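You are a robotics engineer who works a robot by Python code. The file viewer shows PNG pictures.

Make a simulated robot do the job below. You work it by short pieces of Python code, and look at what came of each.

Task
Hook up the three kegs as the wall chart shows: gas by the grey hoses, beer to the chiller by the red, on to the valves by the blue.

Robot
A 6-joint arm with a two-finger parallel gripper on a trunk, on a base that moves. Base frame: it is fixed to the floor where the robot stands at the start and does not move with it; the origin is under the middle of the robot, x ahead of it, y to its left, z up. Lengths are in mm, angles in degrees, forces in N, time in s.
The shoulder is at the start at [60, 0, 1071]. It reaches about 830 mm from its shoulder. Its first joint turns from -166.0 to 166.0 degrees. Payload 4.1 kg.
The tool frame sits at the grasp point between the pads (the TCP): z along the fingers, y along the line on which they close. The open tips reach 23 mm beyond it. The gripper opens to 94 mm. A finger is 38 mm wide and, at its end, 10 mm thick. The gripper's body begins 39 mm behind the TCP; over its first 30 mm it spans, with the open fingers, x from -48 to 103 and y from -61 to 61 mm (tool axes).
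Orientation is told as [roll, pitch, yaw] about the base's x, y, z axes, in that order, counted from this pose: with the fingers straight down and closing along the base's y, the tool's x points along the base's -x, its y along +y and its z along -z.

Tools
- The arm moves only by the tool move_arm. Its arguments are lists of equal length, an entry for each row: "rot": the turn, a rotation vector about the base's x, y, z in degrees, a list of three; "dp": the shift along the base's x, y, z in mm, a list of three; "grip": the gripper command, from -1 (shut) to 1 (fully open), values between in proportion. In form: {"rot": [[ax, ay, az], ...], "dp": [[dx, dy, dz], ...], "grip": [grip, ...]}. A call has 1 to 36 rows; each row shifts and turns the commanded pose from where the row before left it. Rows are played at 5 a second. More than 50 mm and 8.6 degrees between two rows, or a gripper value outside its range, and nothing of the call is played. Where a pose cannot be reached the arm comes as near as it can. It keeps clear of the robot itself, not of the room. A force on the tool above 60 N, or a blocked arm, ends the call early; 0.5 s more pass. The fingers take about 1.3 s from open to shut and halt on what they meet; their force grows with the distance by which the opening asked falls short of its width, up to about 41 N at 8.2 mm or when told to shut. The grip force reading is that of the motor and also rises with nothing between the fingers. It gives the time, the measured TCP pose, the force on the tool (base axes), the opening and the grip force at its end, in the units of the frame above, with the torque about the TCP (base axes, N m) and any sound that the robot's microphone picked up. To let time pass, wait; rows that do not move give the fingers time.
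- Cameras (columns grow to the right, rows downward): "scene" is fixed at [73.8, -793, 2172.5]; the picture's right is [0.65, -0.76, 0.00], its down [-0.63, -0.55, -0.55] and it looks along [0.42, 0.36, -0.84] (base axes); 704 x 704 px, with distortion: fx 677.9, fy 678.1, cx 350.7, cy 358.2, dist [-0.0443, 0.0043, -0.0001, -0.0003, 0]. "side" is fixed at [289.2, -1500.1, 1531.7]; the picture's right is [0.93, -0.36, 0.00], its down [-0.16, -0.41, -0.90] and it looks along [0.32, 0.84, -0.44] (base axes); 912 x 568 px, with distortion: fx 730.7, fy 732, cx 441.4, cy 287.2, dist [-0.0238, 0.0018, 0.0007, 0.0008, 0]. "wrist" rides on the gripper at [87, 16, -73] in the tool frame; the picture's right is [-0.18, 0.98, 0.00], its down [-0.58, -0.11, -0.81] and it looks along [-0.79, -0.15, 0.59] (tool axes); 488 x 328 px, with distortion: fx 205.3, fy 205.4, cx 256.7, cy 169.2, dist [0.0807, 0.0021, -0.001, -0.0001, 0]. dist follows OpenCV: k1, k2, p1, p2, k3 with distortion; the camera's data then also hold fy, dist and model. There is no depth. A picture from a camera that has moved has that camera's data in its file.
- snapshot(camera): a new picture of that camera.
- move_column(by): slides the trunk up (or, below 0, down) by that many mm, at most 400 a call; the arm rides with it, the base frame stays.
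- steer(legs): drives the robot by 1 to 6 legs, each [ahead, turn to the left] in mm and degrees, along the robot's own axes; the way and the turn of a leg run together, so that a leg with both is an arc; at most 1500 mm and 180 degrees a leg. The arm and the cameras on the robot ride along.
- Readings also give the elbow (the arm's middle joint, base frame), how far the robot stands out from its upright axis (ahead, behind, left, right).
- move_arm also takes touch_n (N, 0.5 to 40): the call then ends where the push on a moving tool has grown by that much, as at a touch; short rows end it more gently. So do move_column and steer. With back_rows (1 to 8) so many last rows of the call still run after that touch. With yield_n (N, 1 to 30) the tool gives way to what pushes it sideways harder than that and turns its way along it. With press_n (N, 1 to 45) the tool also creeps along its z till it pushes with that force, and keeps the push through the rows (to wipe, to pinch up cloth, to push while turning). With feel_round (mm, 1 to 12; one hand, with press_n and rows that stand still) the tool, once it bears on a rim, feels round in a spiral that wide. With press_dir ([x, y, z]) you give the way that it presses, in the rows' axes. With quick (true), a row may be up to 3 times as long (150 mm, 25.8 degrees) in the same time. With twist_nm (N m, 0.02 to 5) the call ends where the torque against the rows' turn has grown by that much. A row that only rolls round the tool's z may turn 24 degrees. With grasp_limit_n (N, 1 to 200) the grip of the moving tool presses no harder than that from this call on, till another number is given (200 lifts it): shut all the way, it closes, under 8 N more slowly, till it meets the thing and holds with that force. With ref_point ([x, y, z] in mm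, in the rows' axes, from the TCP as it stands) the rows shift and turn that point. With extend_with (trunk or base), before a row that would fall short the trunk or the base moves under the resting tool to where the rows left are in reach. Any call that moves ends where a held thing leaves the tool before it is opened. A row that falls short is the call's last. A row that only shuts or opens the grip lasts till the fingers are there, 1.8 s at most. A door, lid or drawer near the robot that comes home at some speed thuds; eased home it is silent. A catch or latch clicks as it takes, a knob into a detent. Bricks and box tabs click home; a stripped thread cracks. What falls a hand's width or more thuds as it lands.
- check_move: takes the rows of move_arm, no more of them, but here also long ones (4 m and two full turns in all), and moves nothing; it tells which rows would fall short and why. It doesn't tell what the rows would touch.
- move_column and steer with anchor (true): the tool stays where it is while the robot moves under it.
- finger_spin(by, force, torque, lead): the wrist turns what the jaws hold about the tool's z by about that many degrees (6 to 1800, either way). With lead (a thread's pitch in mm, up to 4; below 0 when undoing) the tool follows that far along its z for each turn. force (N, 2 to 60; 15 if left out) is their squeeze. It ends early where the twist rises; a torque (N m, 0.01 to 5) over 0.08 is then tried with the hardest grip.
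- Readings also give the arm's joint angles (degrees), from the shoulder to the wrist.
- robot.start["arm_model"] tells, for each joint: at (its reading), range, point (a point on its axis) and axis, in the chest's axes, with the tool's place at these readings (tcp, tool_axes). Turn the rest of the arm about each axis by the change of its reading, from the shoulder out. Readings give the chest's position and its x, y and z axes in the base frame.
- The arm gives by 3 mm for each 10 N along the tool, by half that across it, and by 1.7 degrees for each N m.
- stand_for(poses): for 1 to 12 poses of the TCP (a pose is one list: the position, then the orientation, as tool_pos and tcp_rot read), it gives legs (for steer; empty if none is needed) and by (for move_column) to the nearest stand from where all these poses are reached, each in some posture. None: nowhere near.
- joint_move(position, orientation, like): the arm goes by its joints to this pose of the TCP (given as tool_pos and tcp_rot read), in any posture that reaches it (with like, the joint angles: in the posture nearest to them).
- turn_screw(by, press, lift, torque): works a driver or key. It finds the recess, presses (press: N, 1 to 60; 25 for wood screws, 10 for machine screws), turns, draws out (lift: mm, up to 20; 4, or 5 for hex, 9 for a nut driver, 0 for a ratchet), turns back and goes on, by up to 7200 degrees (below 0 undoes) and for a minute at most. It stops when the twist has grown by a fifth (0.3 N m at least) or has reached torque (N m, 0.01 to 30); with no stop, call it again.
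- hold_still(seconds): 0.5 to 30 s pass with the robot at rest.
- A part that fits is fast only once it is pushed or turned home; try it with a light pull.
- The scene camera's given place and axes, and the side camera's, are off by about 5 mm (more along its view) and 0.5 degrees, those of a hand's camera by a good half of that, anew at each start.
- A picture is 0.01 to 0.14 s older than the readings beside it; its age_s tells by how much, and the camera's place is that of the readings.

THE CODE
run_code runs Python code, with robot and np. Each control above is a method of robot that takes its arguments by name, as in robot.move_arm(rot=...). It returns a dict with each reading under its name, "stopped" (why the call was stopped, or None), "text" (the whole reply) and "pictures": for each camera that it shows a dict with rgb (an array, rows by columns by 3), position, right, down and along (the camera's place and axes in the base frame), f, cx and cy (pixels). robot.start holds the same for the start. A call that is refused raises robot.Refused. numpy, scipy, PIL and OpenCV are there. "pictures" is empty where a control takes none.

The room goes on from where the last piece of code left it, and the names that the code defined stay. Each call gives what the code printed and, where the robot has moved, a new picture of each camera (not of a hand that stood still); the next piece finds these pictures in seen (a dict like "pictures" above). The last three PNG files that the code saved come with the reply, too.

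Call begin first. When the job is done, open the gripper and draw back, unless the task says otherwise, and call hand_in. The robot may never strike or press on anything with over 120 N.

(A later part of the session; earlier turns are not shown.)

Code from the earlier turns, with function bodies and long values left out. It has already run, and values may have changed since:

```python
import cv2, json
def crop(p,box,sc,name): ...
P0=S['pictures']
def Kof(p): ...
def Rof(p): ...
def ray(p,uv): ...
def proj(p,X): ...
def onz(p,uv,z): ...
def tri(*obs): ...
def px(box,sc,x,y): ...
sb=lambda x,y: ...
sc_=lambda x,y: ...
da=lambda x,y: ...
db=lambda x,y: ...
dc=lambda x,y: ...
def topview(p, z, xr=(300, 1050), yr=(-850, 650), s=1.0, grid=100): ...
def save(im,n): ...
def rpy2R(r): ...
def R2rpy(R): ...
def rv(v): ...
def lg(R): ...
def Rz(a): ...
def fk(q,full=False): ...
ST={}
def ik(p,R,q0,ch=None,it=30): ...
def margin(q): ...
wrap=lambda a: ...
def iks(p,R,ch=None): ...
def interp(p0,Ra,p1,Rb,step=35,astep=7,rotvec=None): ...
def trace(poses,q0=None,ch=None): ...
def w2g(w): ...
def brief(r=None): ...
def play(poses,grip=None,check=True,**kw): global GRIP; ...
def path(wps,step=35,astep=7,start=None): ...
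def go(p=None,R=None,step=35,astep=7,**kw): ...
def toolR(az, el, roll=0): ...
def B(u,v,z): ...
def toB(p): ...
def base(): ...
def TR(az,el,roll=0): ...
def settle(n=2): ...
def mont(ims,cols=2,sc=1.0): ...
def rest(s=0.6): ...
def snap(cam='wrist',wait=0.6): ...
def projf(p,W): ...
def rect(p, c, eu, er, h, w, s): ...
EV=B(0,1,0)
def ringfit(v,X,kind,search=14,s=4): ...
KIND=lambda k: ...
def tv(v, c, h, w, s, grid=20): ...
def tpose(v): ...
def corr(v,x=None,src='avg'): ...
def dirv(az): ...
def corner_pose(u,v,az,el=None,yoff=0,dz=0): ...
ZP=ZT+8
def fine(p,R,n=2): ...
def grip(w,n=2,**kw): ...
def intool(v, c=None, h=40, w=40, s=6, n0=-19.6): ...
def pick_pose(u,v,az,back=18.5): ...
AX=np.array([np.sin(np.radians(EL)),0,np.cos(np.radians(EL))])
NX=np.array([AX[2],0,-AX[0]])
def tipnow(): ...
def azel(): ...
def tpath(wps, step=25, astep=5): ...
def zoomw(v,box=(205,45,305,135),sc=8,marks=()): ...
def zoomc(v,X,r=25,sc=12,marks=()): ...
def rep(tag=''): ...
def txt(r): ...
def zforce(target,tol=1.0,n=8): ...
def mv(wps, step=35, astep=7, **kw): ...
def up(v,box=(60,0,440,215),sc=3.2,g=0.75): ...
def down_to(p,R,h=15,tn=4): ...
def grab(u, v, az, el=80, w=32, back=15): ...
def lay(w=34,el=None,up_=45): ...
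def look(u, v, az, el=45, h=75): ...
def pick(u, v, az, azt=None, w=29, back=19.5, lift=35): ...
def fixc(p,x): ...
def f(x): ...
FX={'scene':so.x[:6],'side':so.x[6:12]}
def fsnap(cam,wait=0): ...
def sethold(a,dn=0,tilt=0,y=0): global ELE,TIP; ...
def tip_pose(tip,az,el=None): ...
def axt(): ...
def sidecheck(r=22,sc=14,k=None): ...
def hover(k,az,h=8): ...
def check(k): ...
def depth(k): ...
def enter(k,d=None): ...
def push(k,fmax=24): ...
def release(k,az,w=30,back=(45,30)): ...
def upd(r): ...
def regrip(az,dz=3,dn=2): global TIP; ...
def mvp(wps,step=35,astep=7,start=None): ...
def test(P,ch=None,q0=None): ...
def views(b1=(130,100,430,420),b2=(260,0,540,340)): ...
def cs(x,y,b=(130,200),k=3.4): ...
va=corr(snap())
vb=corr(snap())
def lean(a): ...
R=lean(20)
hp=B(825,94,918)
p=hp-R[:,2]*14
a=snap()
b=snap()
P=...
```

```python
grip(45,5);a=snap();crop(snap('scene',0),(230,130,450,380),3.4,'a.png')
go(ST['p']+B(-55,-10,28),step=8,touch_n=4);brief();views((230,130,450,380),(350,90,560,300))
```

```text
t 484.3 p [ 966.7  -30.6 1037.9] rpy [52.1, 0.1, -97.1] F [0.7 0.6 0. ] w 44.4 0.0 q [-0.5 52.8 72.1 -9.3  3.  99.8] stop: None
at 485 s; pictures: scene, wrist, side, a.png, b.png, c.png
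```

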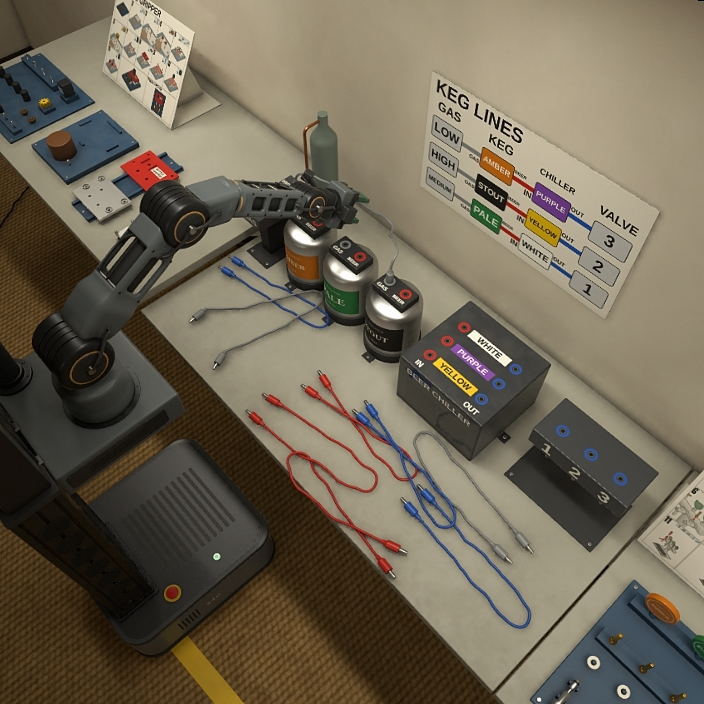

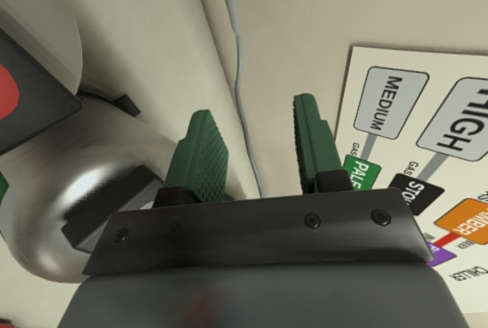

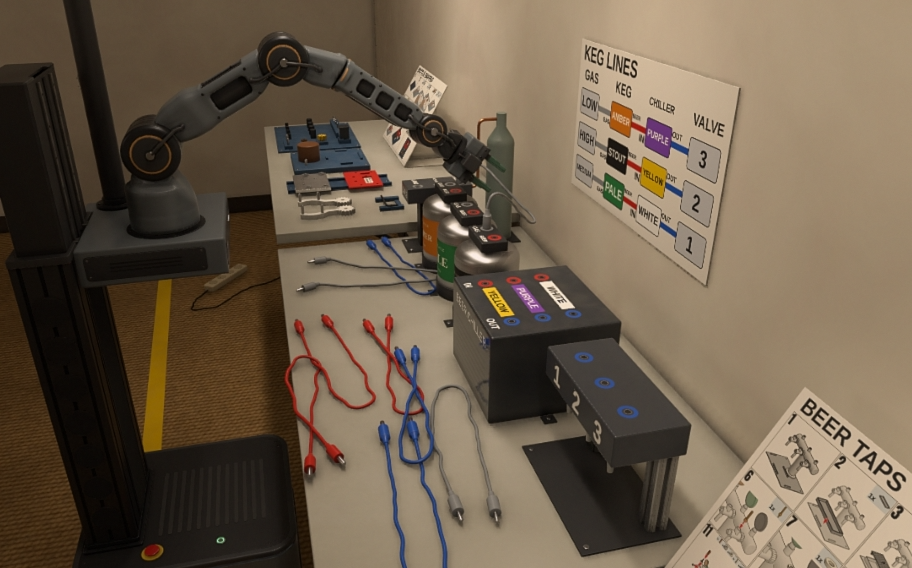

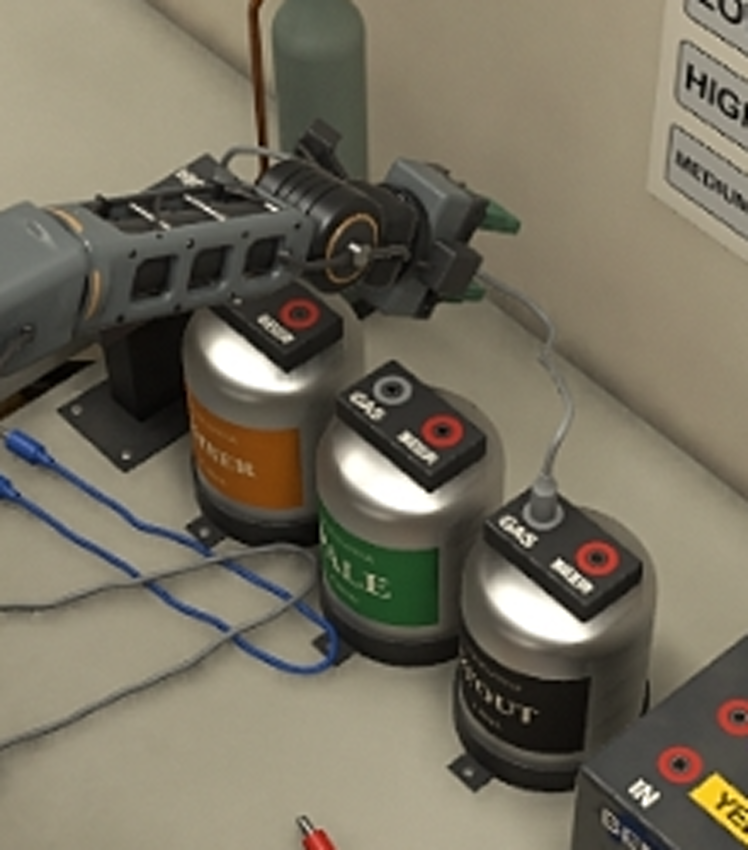

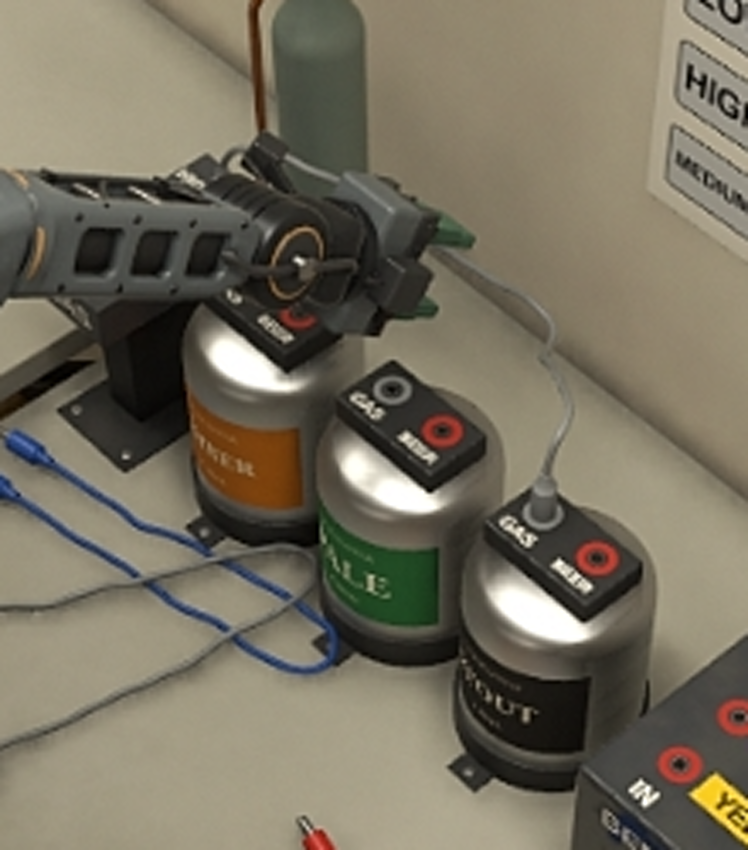

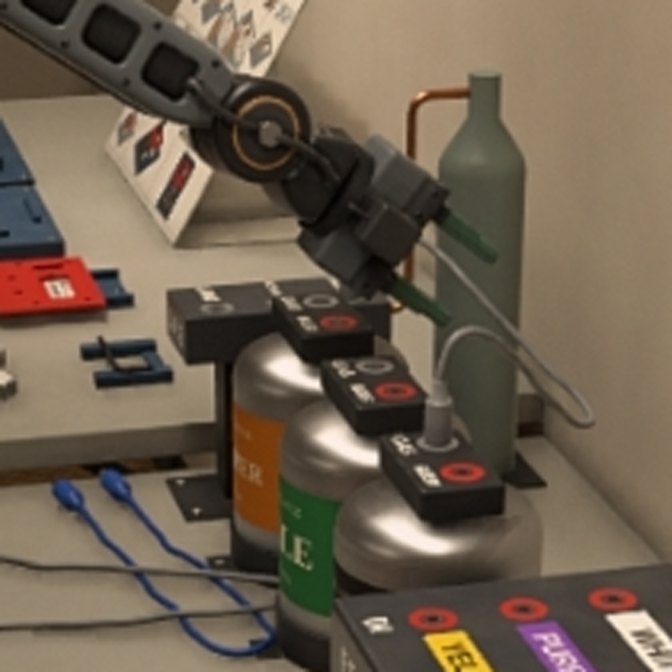

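```python
P=path([(B(945,90,1070),lean(35)),(B(820,90,1100),lean(10)),(B(680,160,1020),TR(140,80)),(B(600,260,930),TR(175,55))]);test(P);play(P)
def sc2b(x,y,z=None): return toB(onz(fixc(P0['scene'],FX['scene']),(x,y),ZP if z is None else z))
print(sc2b(*cs(221,402)),sc2b(*cs(297,558)))
f=sc2b(*cs(221,402));w=look(f[0],f[1],180,38,60)
```

```text
err 0.0 marg [143.5  66.5  42.1 148.3  47.5  79.1] jump 10.0 end [-20.5  47.7  97.8  15.7  67.5  15.5]
[568.5 258.1 787.3] [528.3 105.4 787.3]
at 492 s; pictures: scene, wrist, side, a.png
```

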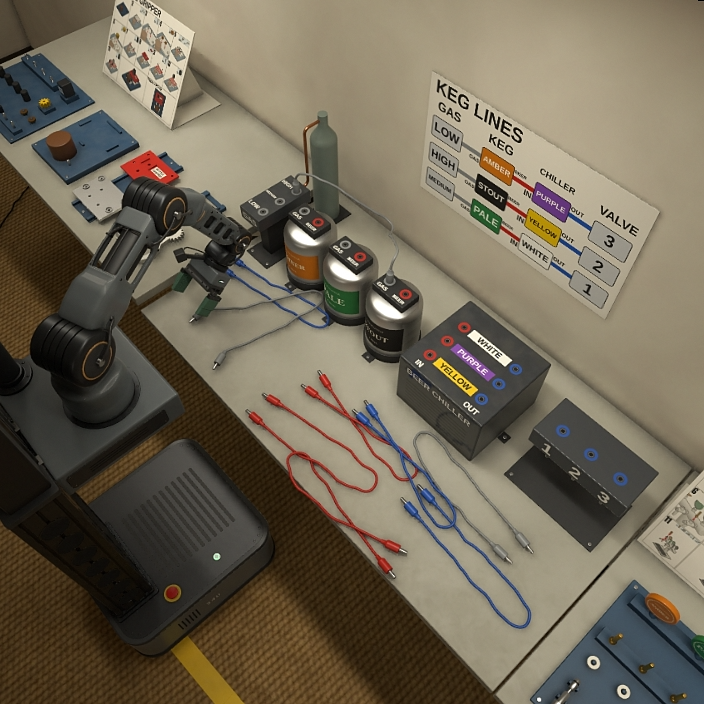

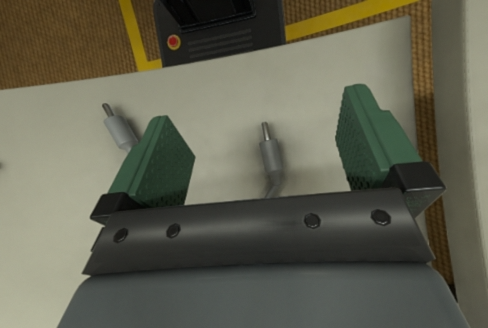

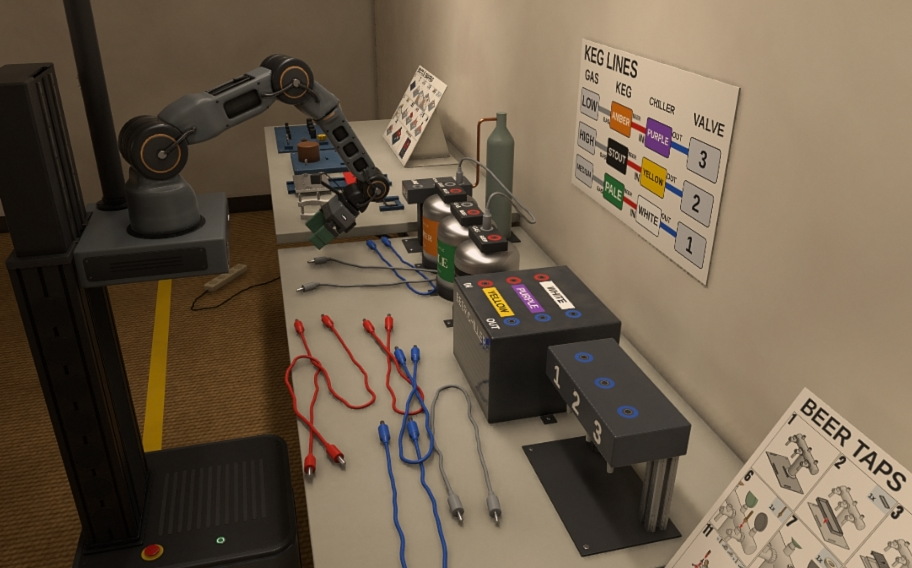

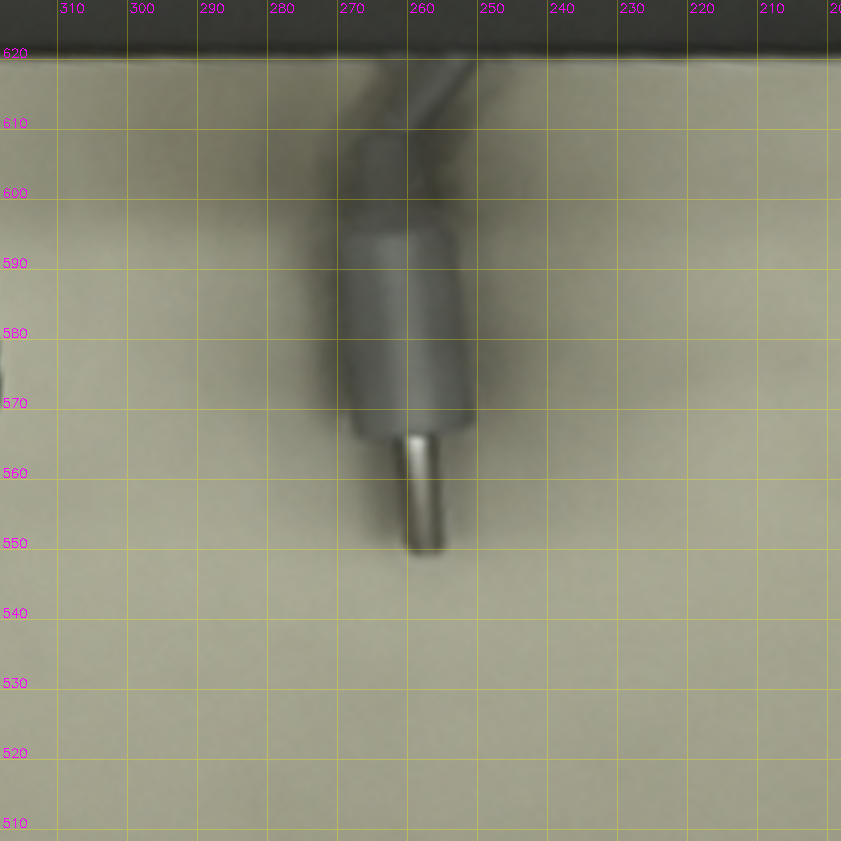

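```python
def intool(v,h=42,w=24,s=9,n0=-19.6):
    w_=corr(v);Rt=w_['aR'];c=w_['ap']+Rt@(AX*20+NX*n0)
    im=rect(w_,c,Rt@AX,Rt[:,1],h,w,s).copy();im=(255*(im/255.)**0.75).astype('u1');ov=im.copy()
    for g in range(-20,61,5):
        r=int(round((20+h-g)*s));cv2.line(ov,(0,r),(im.shape[1],r),(255,255,0) if g%10==0 else (0,255,255),1)
        for I in(im,ov):cv2.putText(I,'%d'%g,(2,r-2),0,0.42,(255,0,255),1)
    for g in range(-20,21,10):
        r=int(round((w+g)*s));cv2.line(ov,(r,0),(r,im.shape[0]),(255,255,0),1)
    return cv2.addWeighted(im,0.75,ov,0.25,0)
c=pick(566.7,259,185,back=20)
```

```text
z 807.9 F [ 0.1 -0.3  0.9]
t 499.7 p [627.  187.1 807.9] rpy [0.2, 62.3, -1.7] F [ 0.  -0.4  1. ] w 16.8 40.9 q [-21.   83.8  61.5  14.4  95.8   9.1] stop: None
t 501.7 p [627.2 186.5 843.2] rpy [0.3, 62.3, -1.6] F [-0.3 -0.2  0.6] w 16.8 40.4 q [-21.   77.5  67.6  14.4  95.9   9.1] stop: None
at 502 s; pictures: scene, wrist, side, a.png
```

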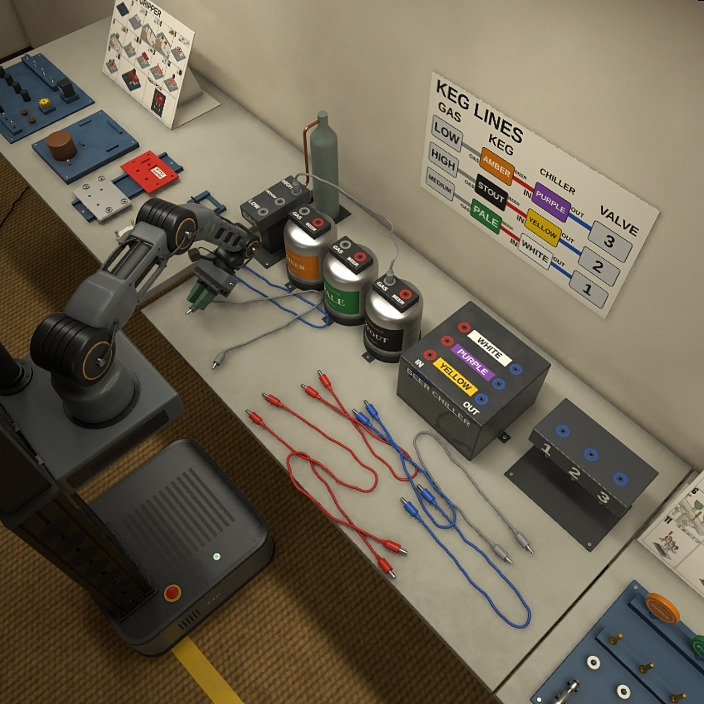

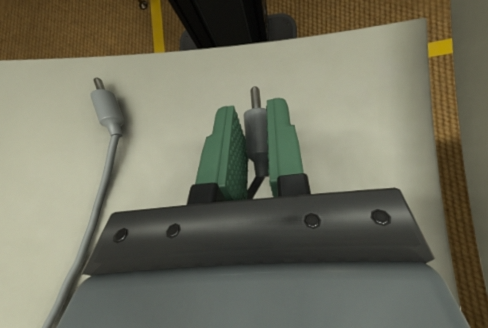

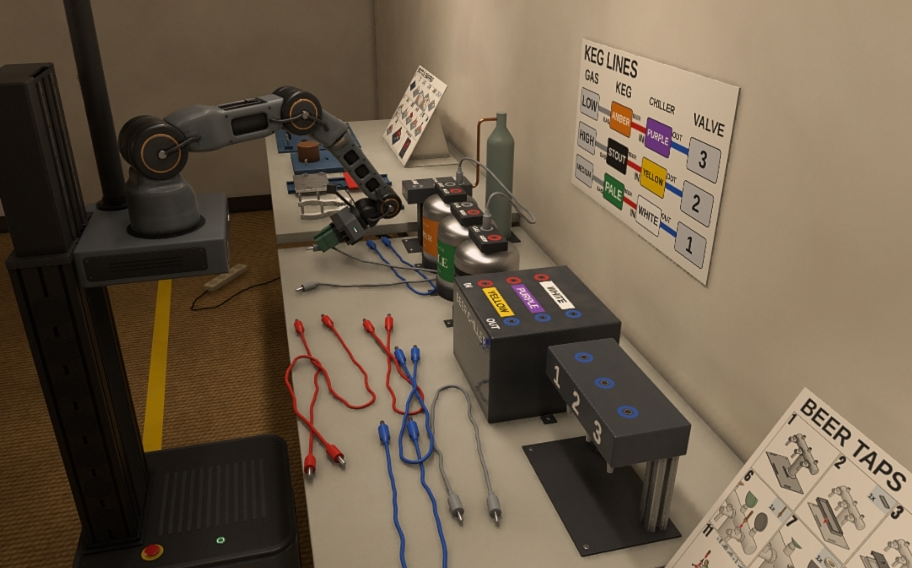

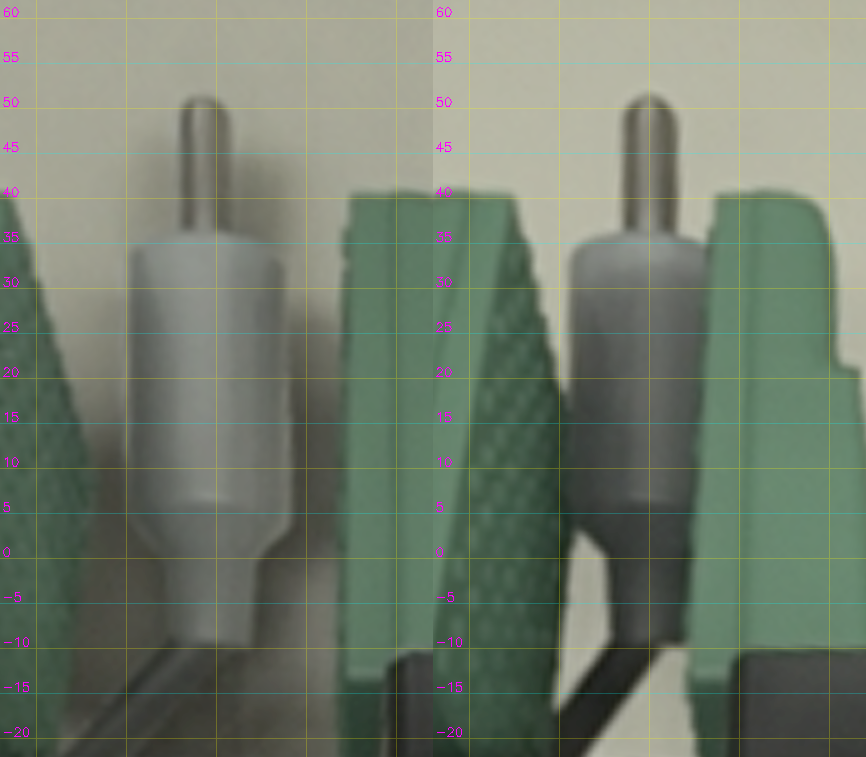

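```python
sethold(51.6,-0.6,0)
P=tpath([((590,262,900),186,50),((700,280,990),190,95),((830,295,1010),195,118),((890,298,990),195,118)],step=20);test(P)
play(P,touch_n=6);d=hover('MED',195);views((150,140,430,420),(280,120,540,340))
```

```text
err 0.0 marg [139.8  45.5  48.3 150.5  22.3 156.4] jump 5.0 end [-19.2  47.7  71.7  -3.9  32.7   7.3]
tip [898.7 297.6 956.3] ring [899.8 298.  950. ] fit 0.83 0.05 [13.6  7.8] ring-tip [ 1.1  0.4 -6.3] F [ 0.7 -0.5  0.1]
at 524 s; pictures: scene, wrist, side, a.png, b.png, c.png
```

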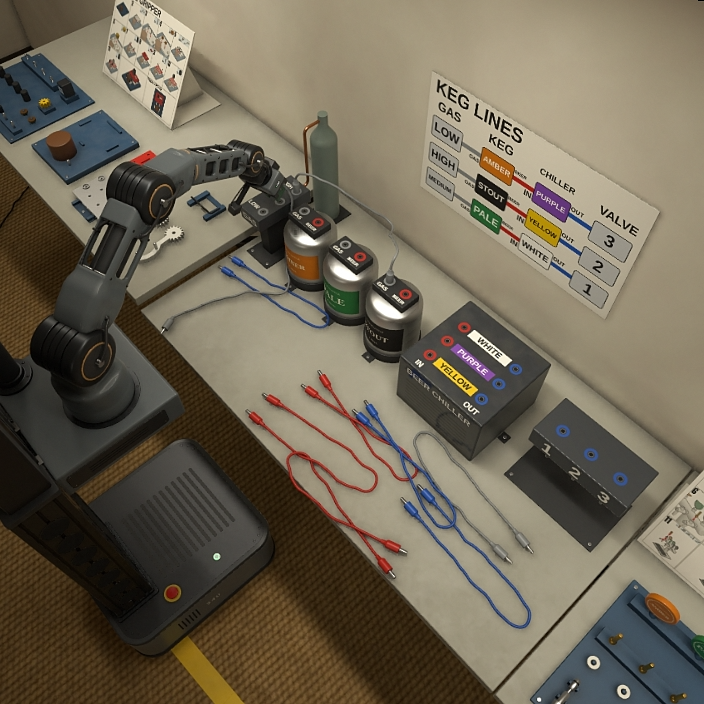

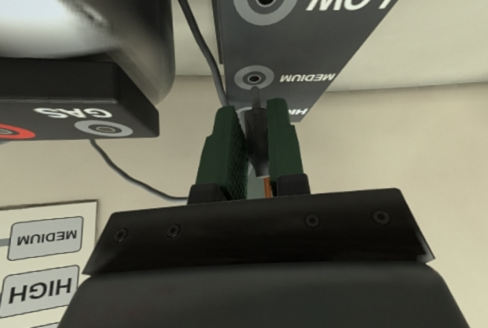

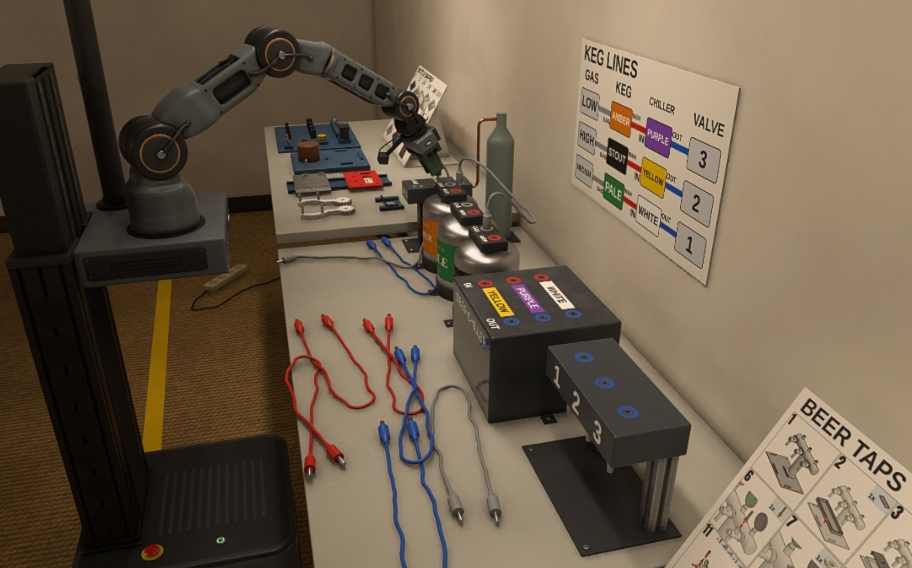

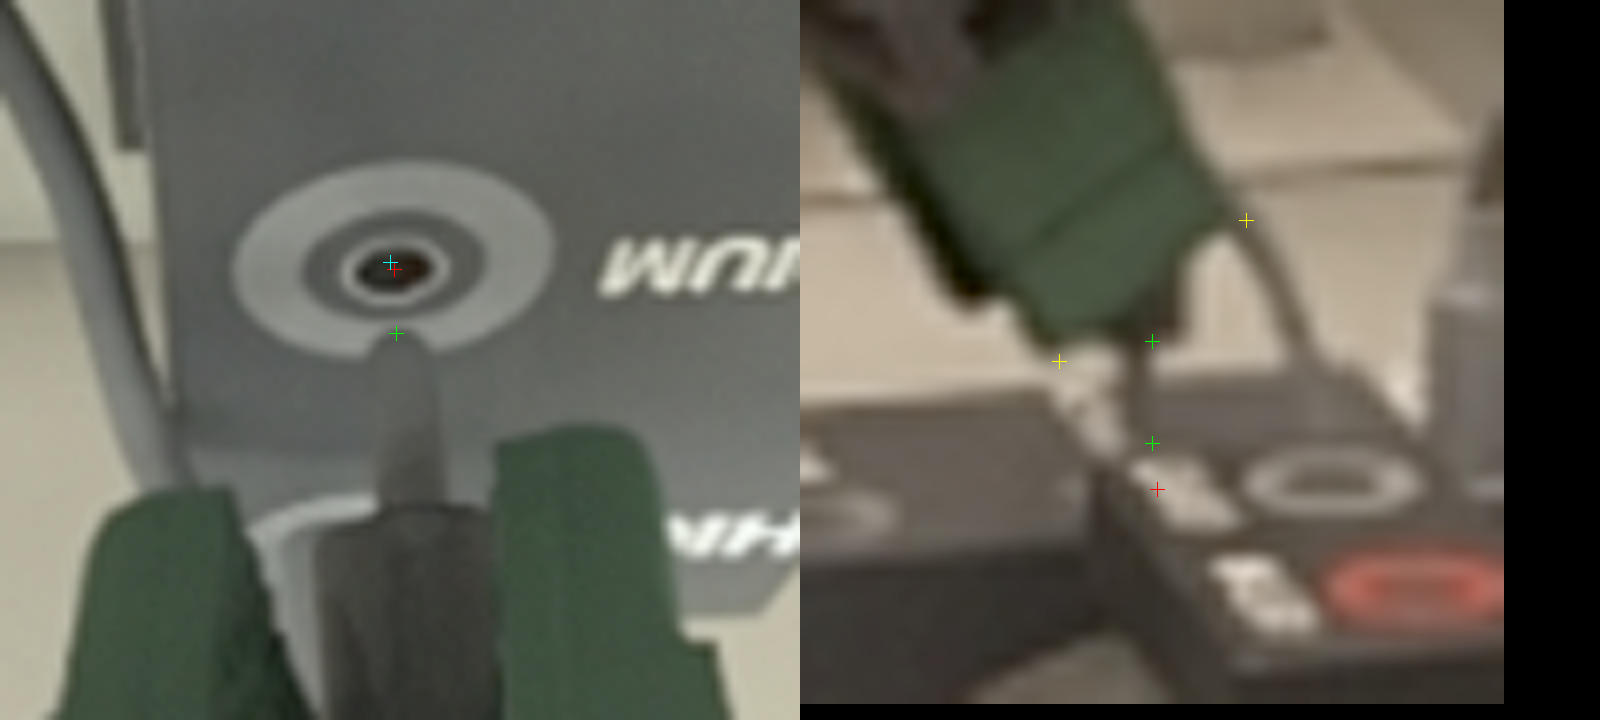

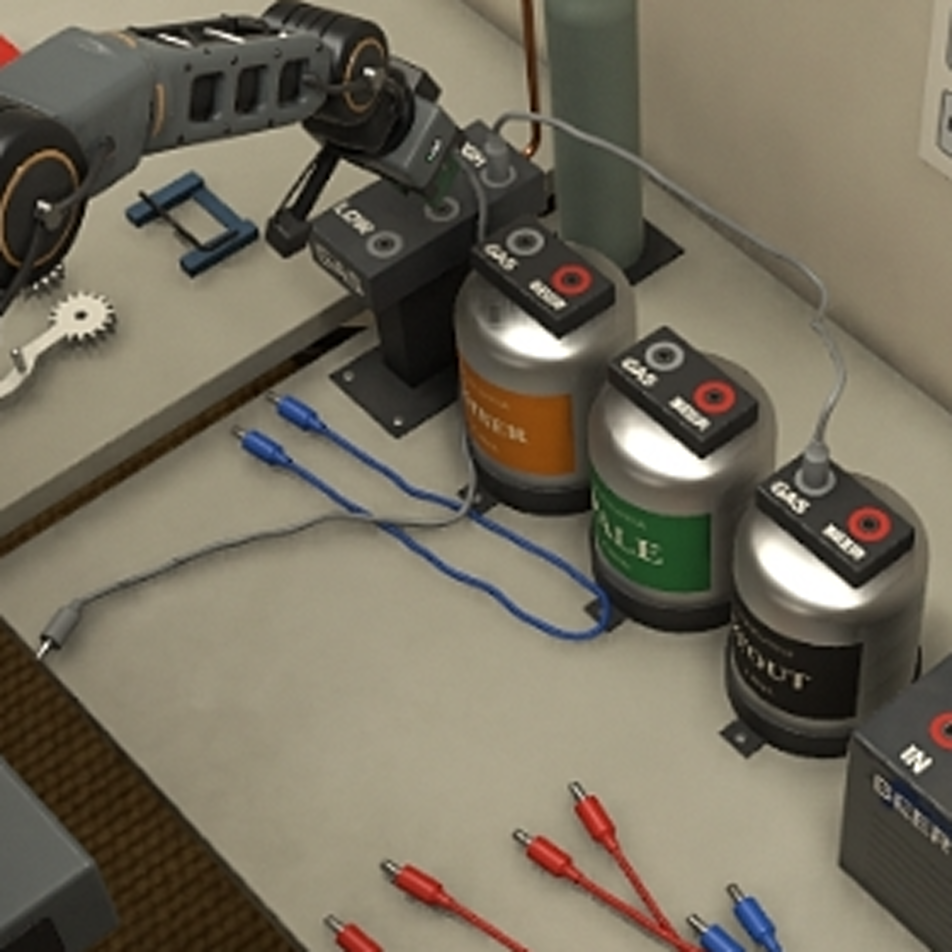

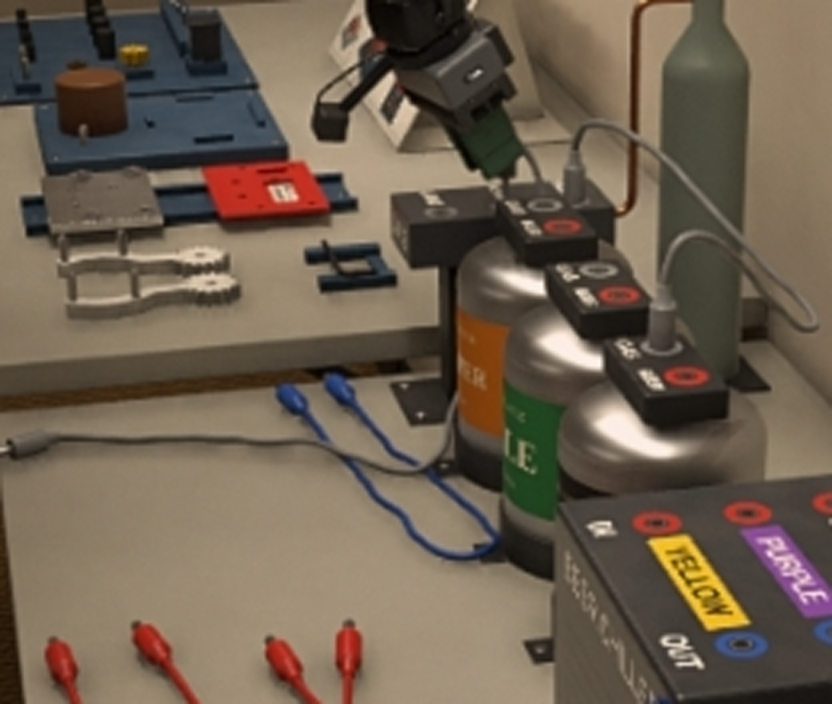

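```python
play(tpath([((895,298,1060),195,118)],step=12),touch_n=5);s_a=snap('scene')
play(tpath([((870,285,1040),195,118),((885,295,985),195,118)],step=12),touch_n=5)
d=hover('MED',195);s_b=snap('scene',0)
save(mont([s['rgb'][220:380,130:350] for s in(s_a,s_b)],2,3.5),'b.png')
```

```text
tip [899.6 298.3 955.6] ring [899.2 299.1 950. ] fit 0.84 0.04 [13.4  7.8] ring-tip [-0.4  0.8 -5.6] F [ 0.  -0.1  0.7]
at 538 s; pictures: scene, wrist, side, a.png, b.png
```

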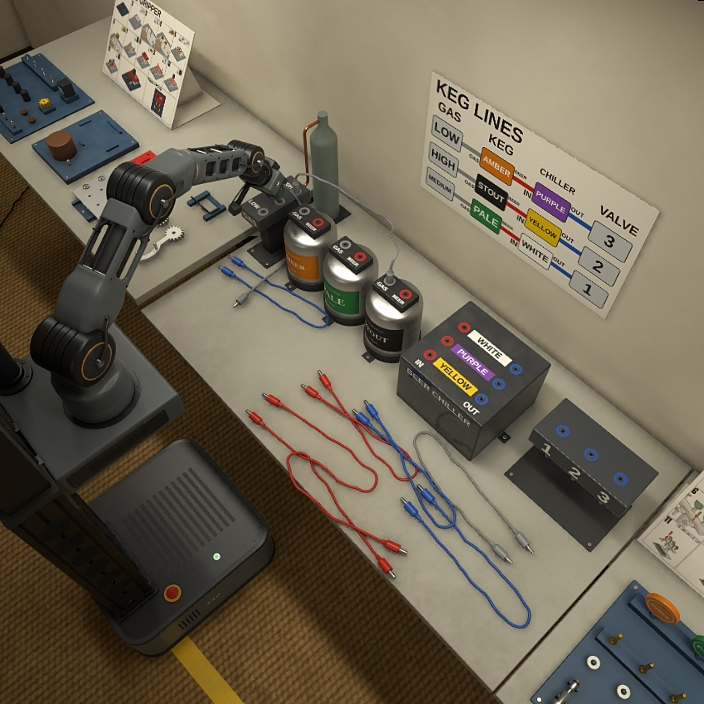

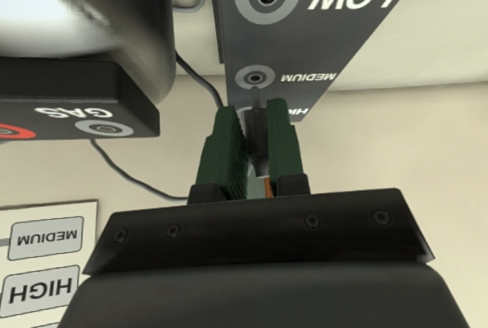

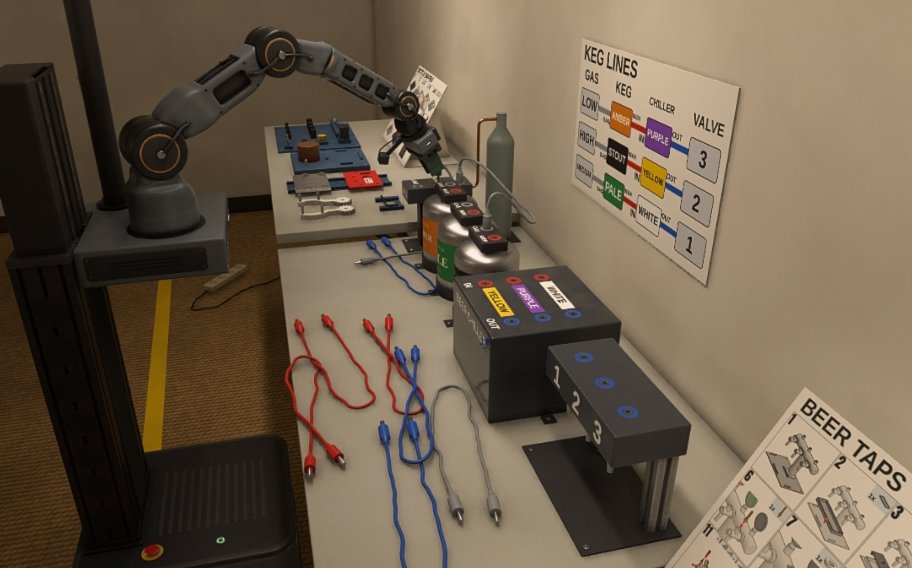

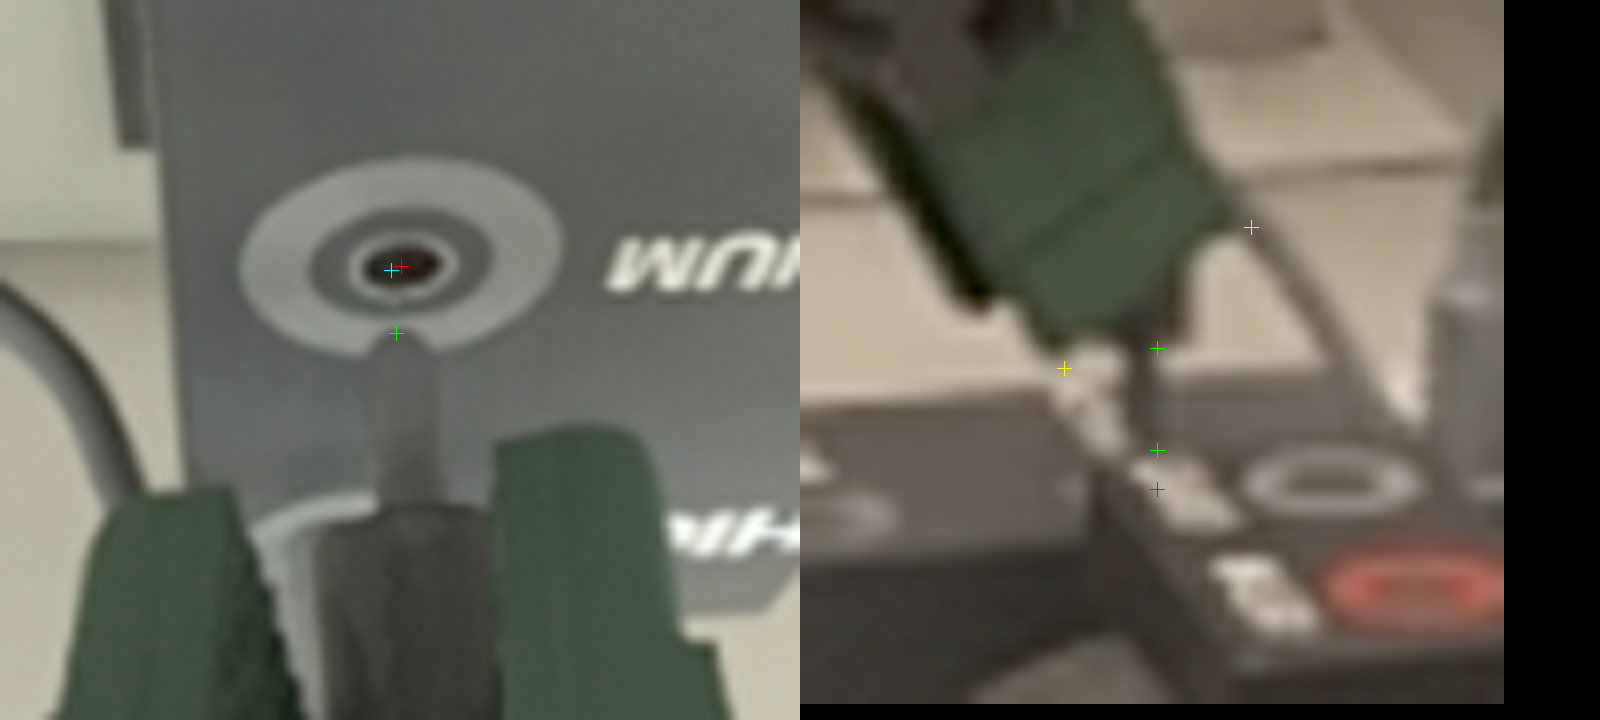

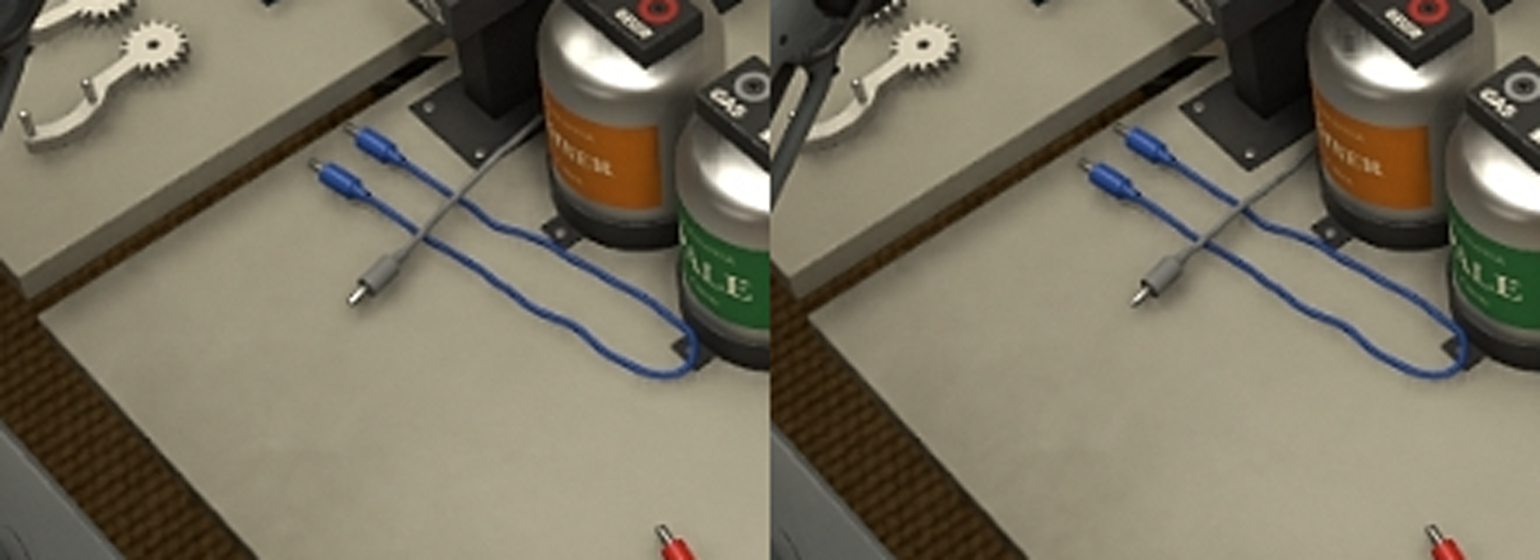

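```python
def plug(k,az,d,back=(40,45)):
    if not enter(k,d): check(k);return False
    h=push(k,22)
    if not h and depth(k)>12: regrip(az);h=push(k,22)
    if h: release(k,az,back=back)
    else: check(k)
    return h
plug('MED',195,d+B(1.0,0,0))
```

```text
entered 5.3 tip [900.3 299.4 944.7] F [2.3 2.  2.5] T [0.07, -0.2, -0.02] w 16.8  {}
  d 6.5 F [1.3 1.5 2.5]   d 7.0 F [0.8 2.4 5.2]   d 10.1 F [1.5 1.1 3.6]   d 12.1 F [1.6 1.3 3.9]   d 11.9 F [0.  1.3 6.6]   d 14.2 F [ 0.4  1.  10.2]   d 14.3 F [ 0.4  1.5 10.6]   d 14.4 F [ 0.5  1.4 11.3]   d 15.0 F [ 0.1  0.8 12.4] [heard snap ]   d 17.7 F [ 0.9  1.3 10.2] snap
pushed 18.7 heard True tip [900.4 299.5 931.3] F [ 0.1  0.6 16.4] T [0.01, -0.18, -0.02] w 16.8  {}
pull 19.2 tip [901.1 298.3 930.8] F [ 2.3  1.5 -5.7] T [0.02, -0.05, 0.02] w 16.8  {}
clear tip [859.8 286.2 976. ] F [-0.2  0.8 -0.4] T [0.02, 0.02, -0.05] w 30.5  {}
at 559 s; pictures: scene, wrist, side, b.png
```

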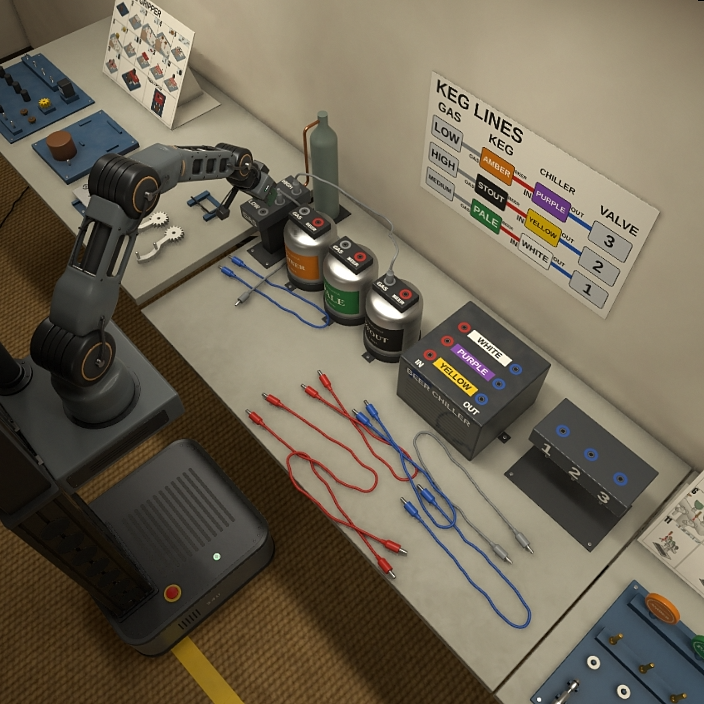

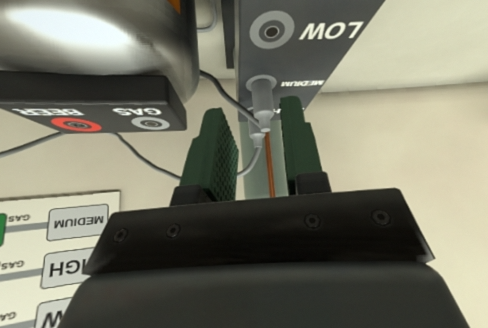

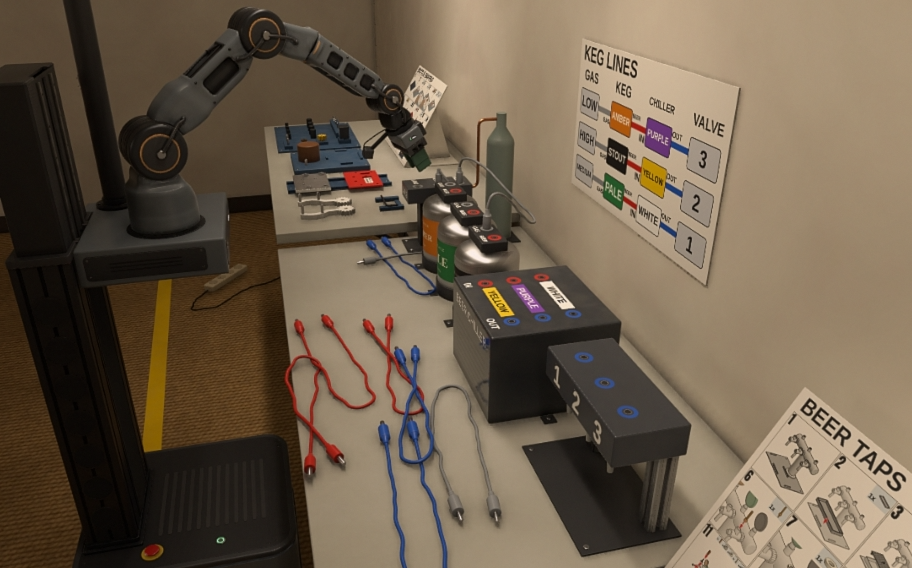

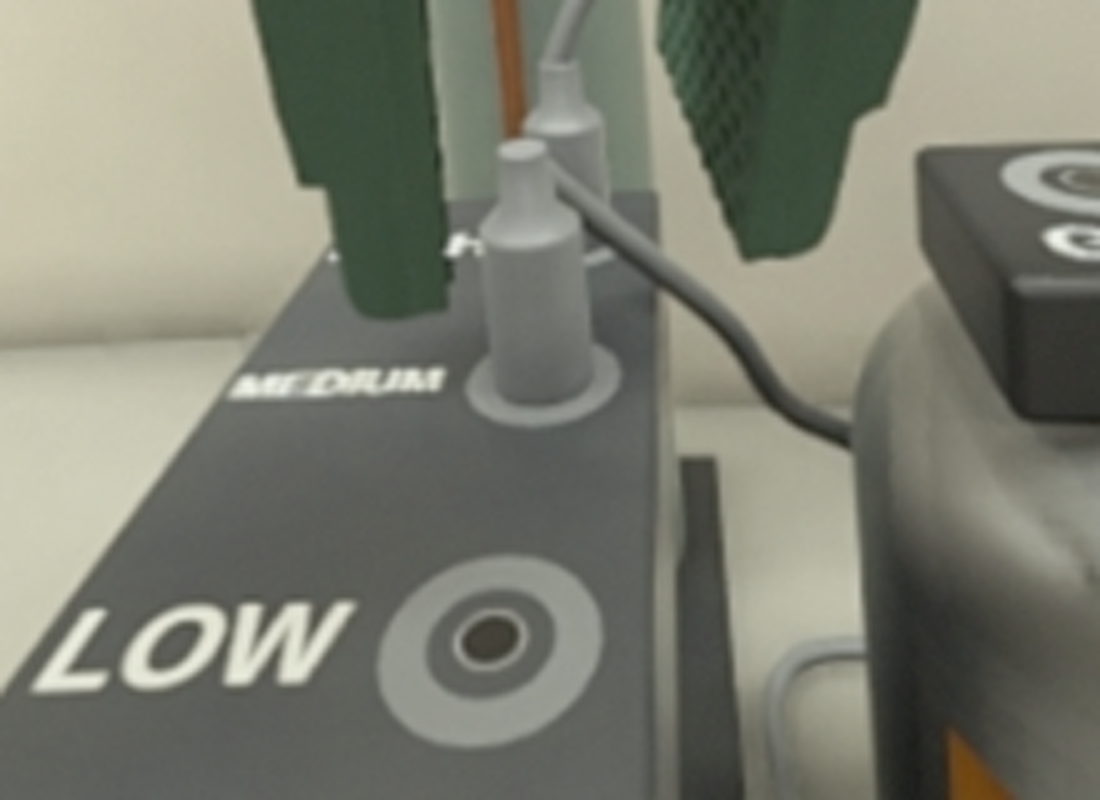

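```python
mv([((760,270,1080),190,110),((660,240,980),180,75)],touch_n=6)
f=sc2b(240,301.5);print(f);w=look(f[0],f[1],180,70,60)
```

```text
[686.7 222.  787.3]
at 571 s; pictures: scene, wrist, side, a.png
```

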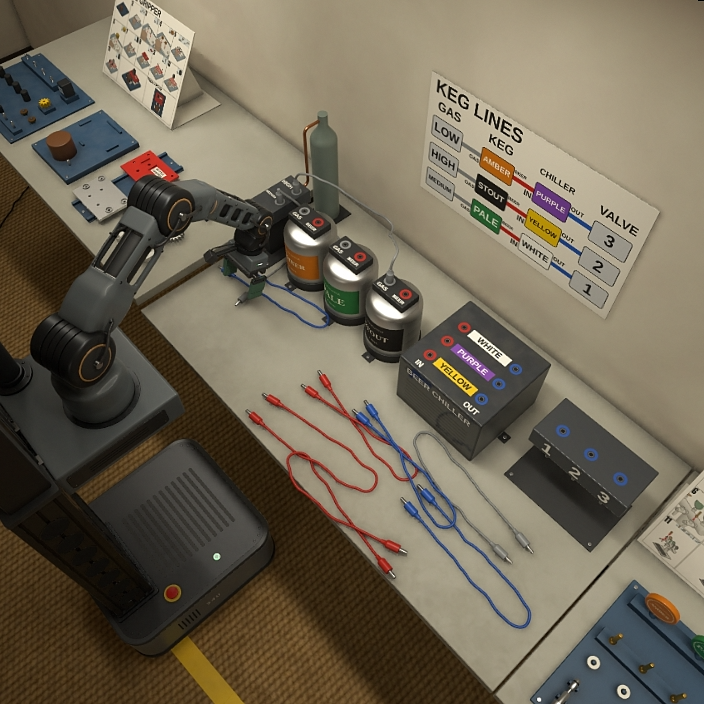

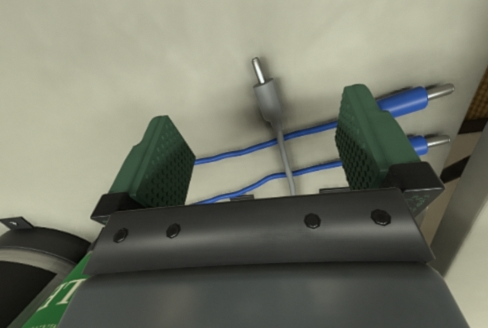

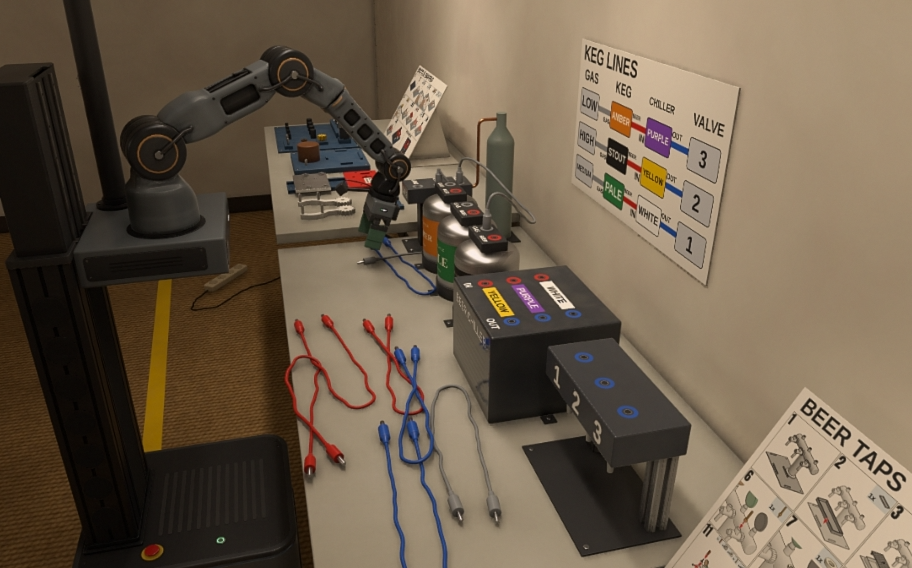

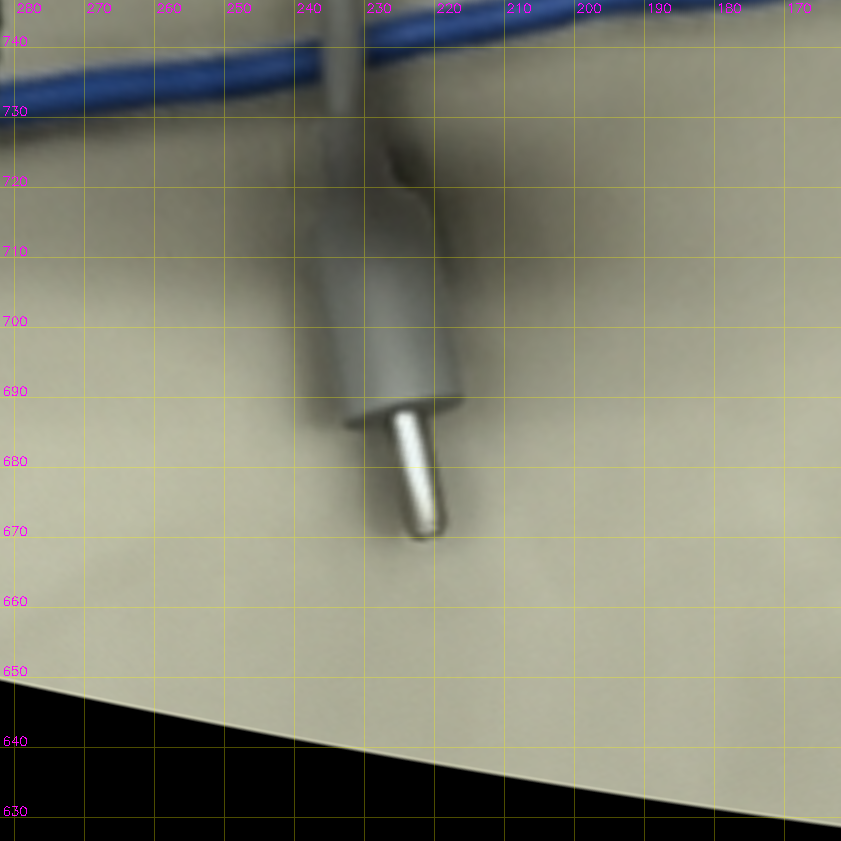

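```python
grab(702,227,191);t=toB(ST['p'])
mv([(t+[-20,-3,10],191,80),((572,200,t[2]+10),191,80)],step=10,touch_n=5);lay()
w=look(560,198,190,38,60)
```

```text
t 576.6 p [724.7 138.  805.5] rpy [0.2, 10.2, 3.9] F [ 0.5 -0.3  0.2] w 16.4 41.0 q [-17.2  64.3  85.    1.9  40.9   4.8] stop: None
at 588 s; pictures: scene, wrist, side, a.png
```

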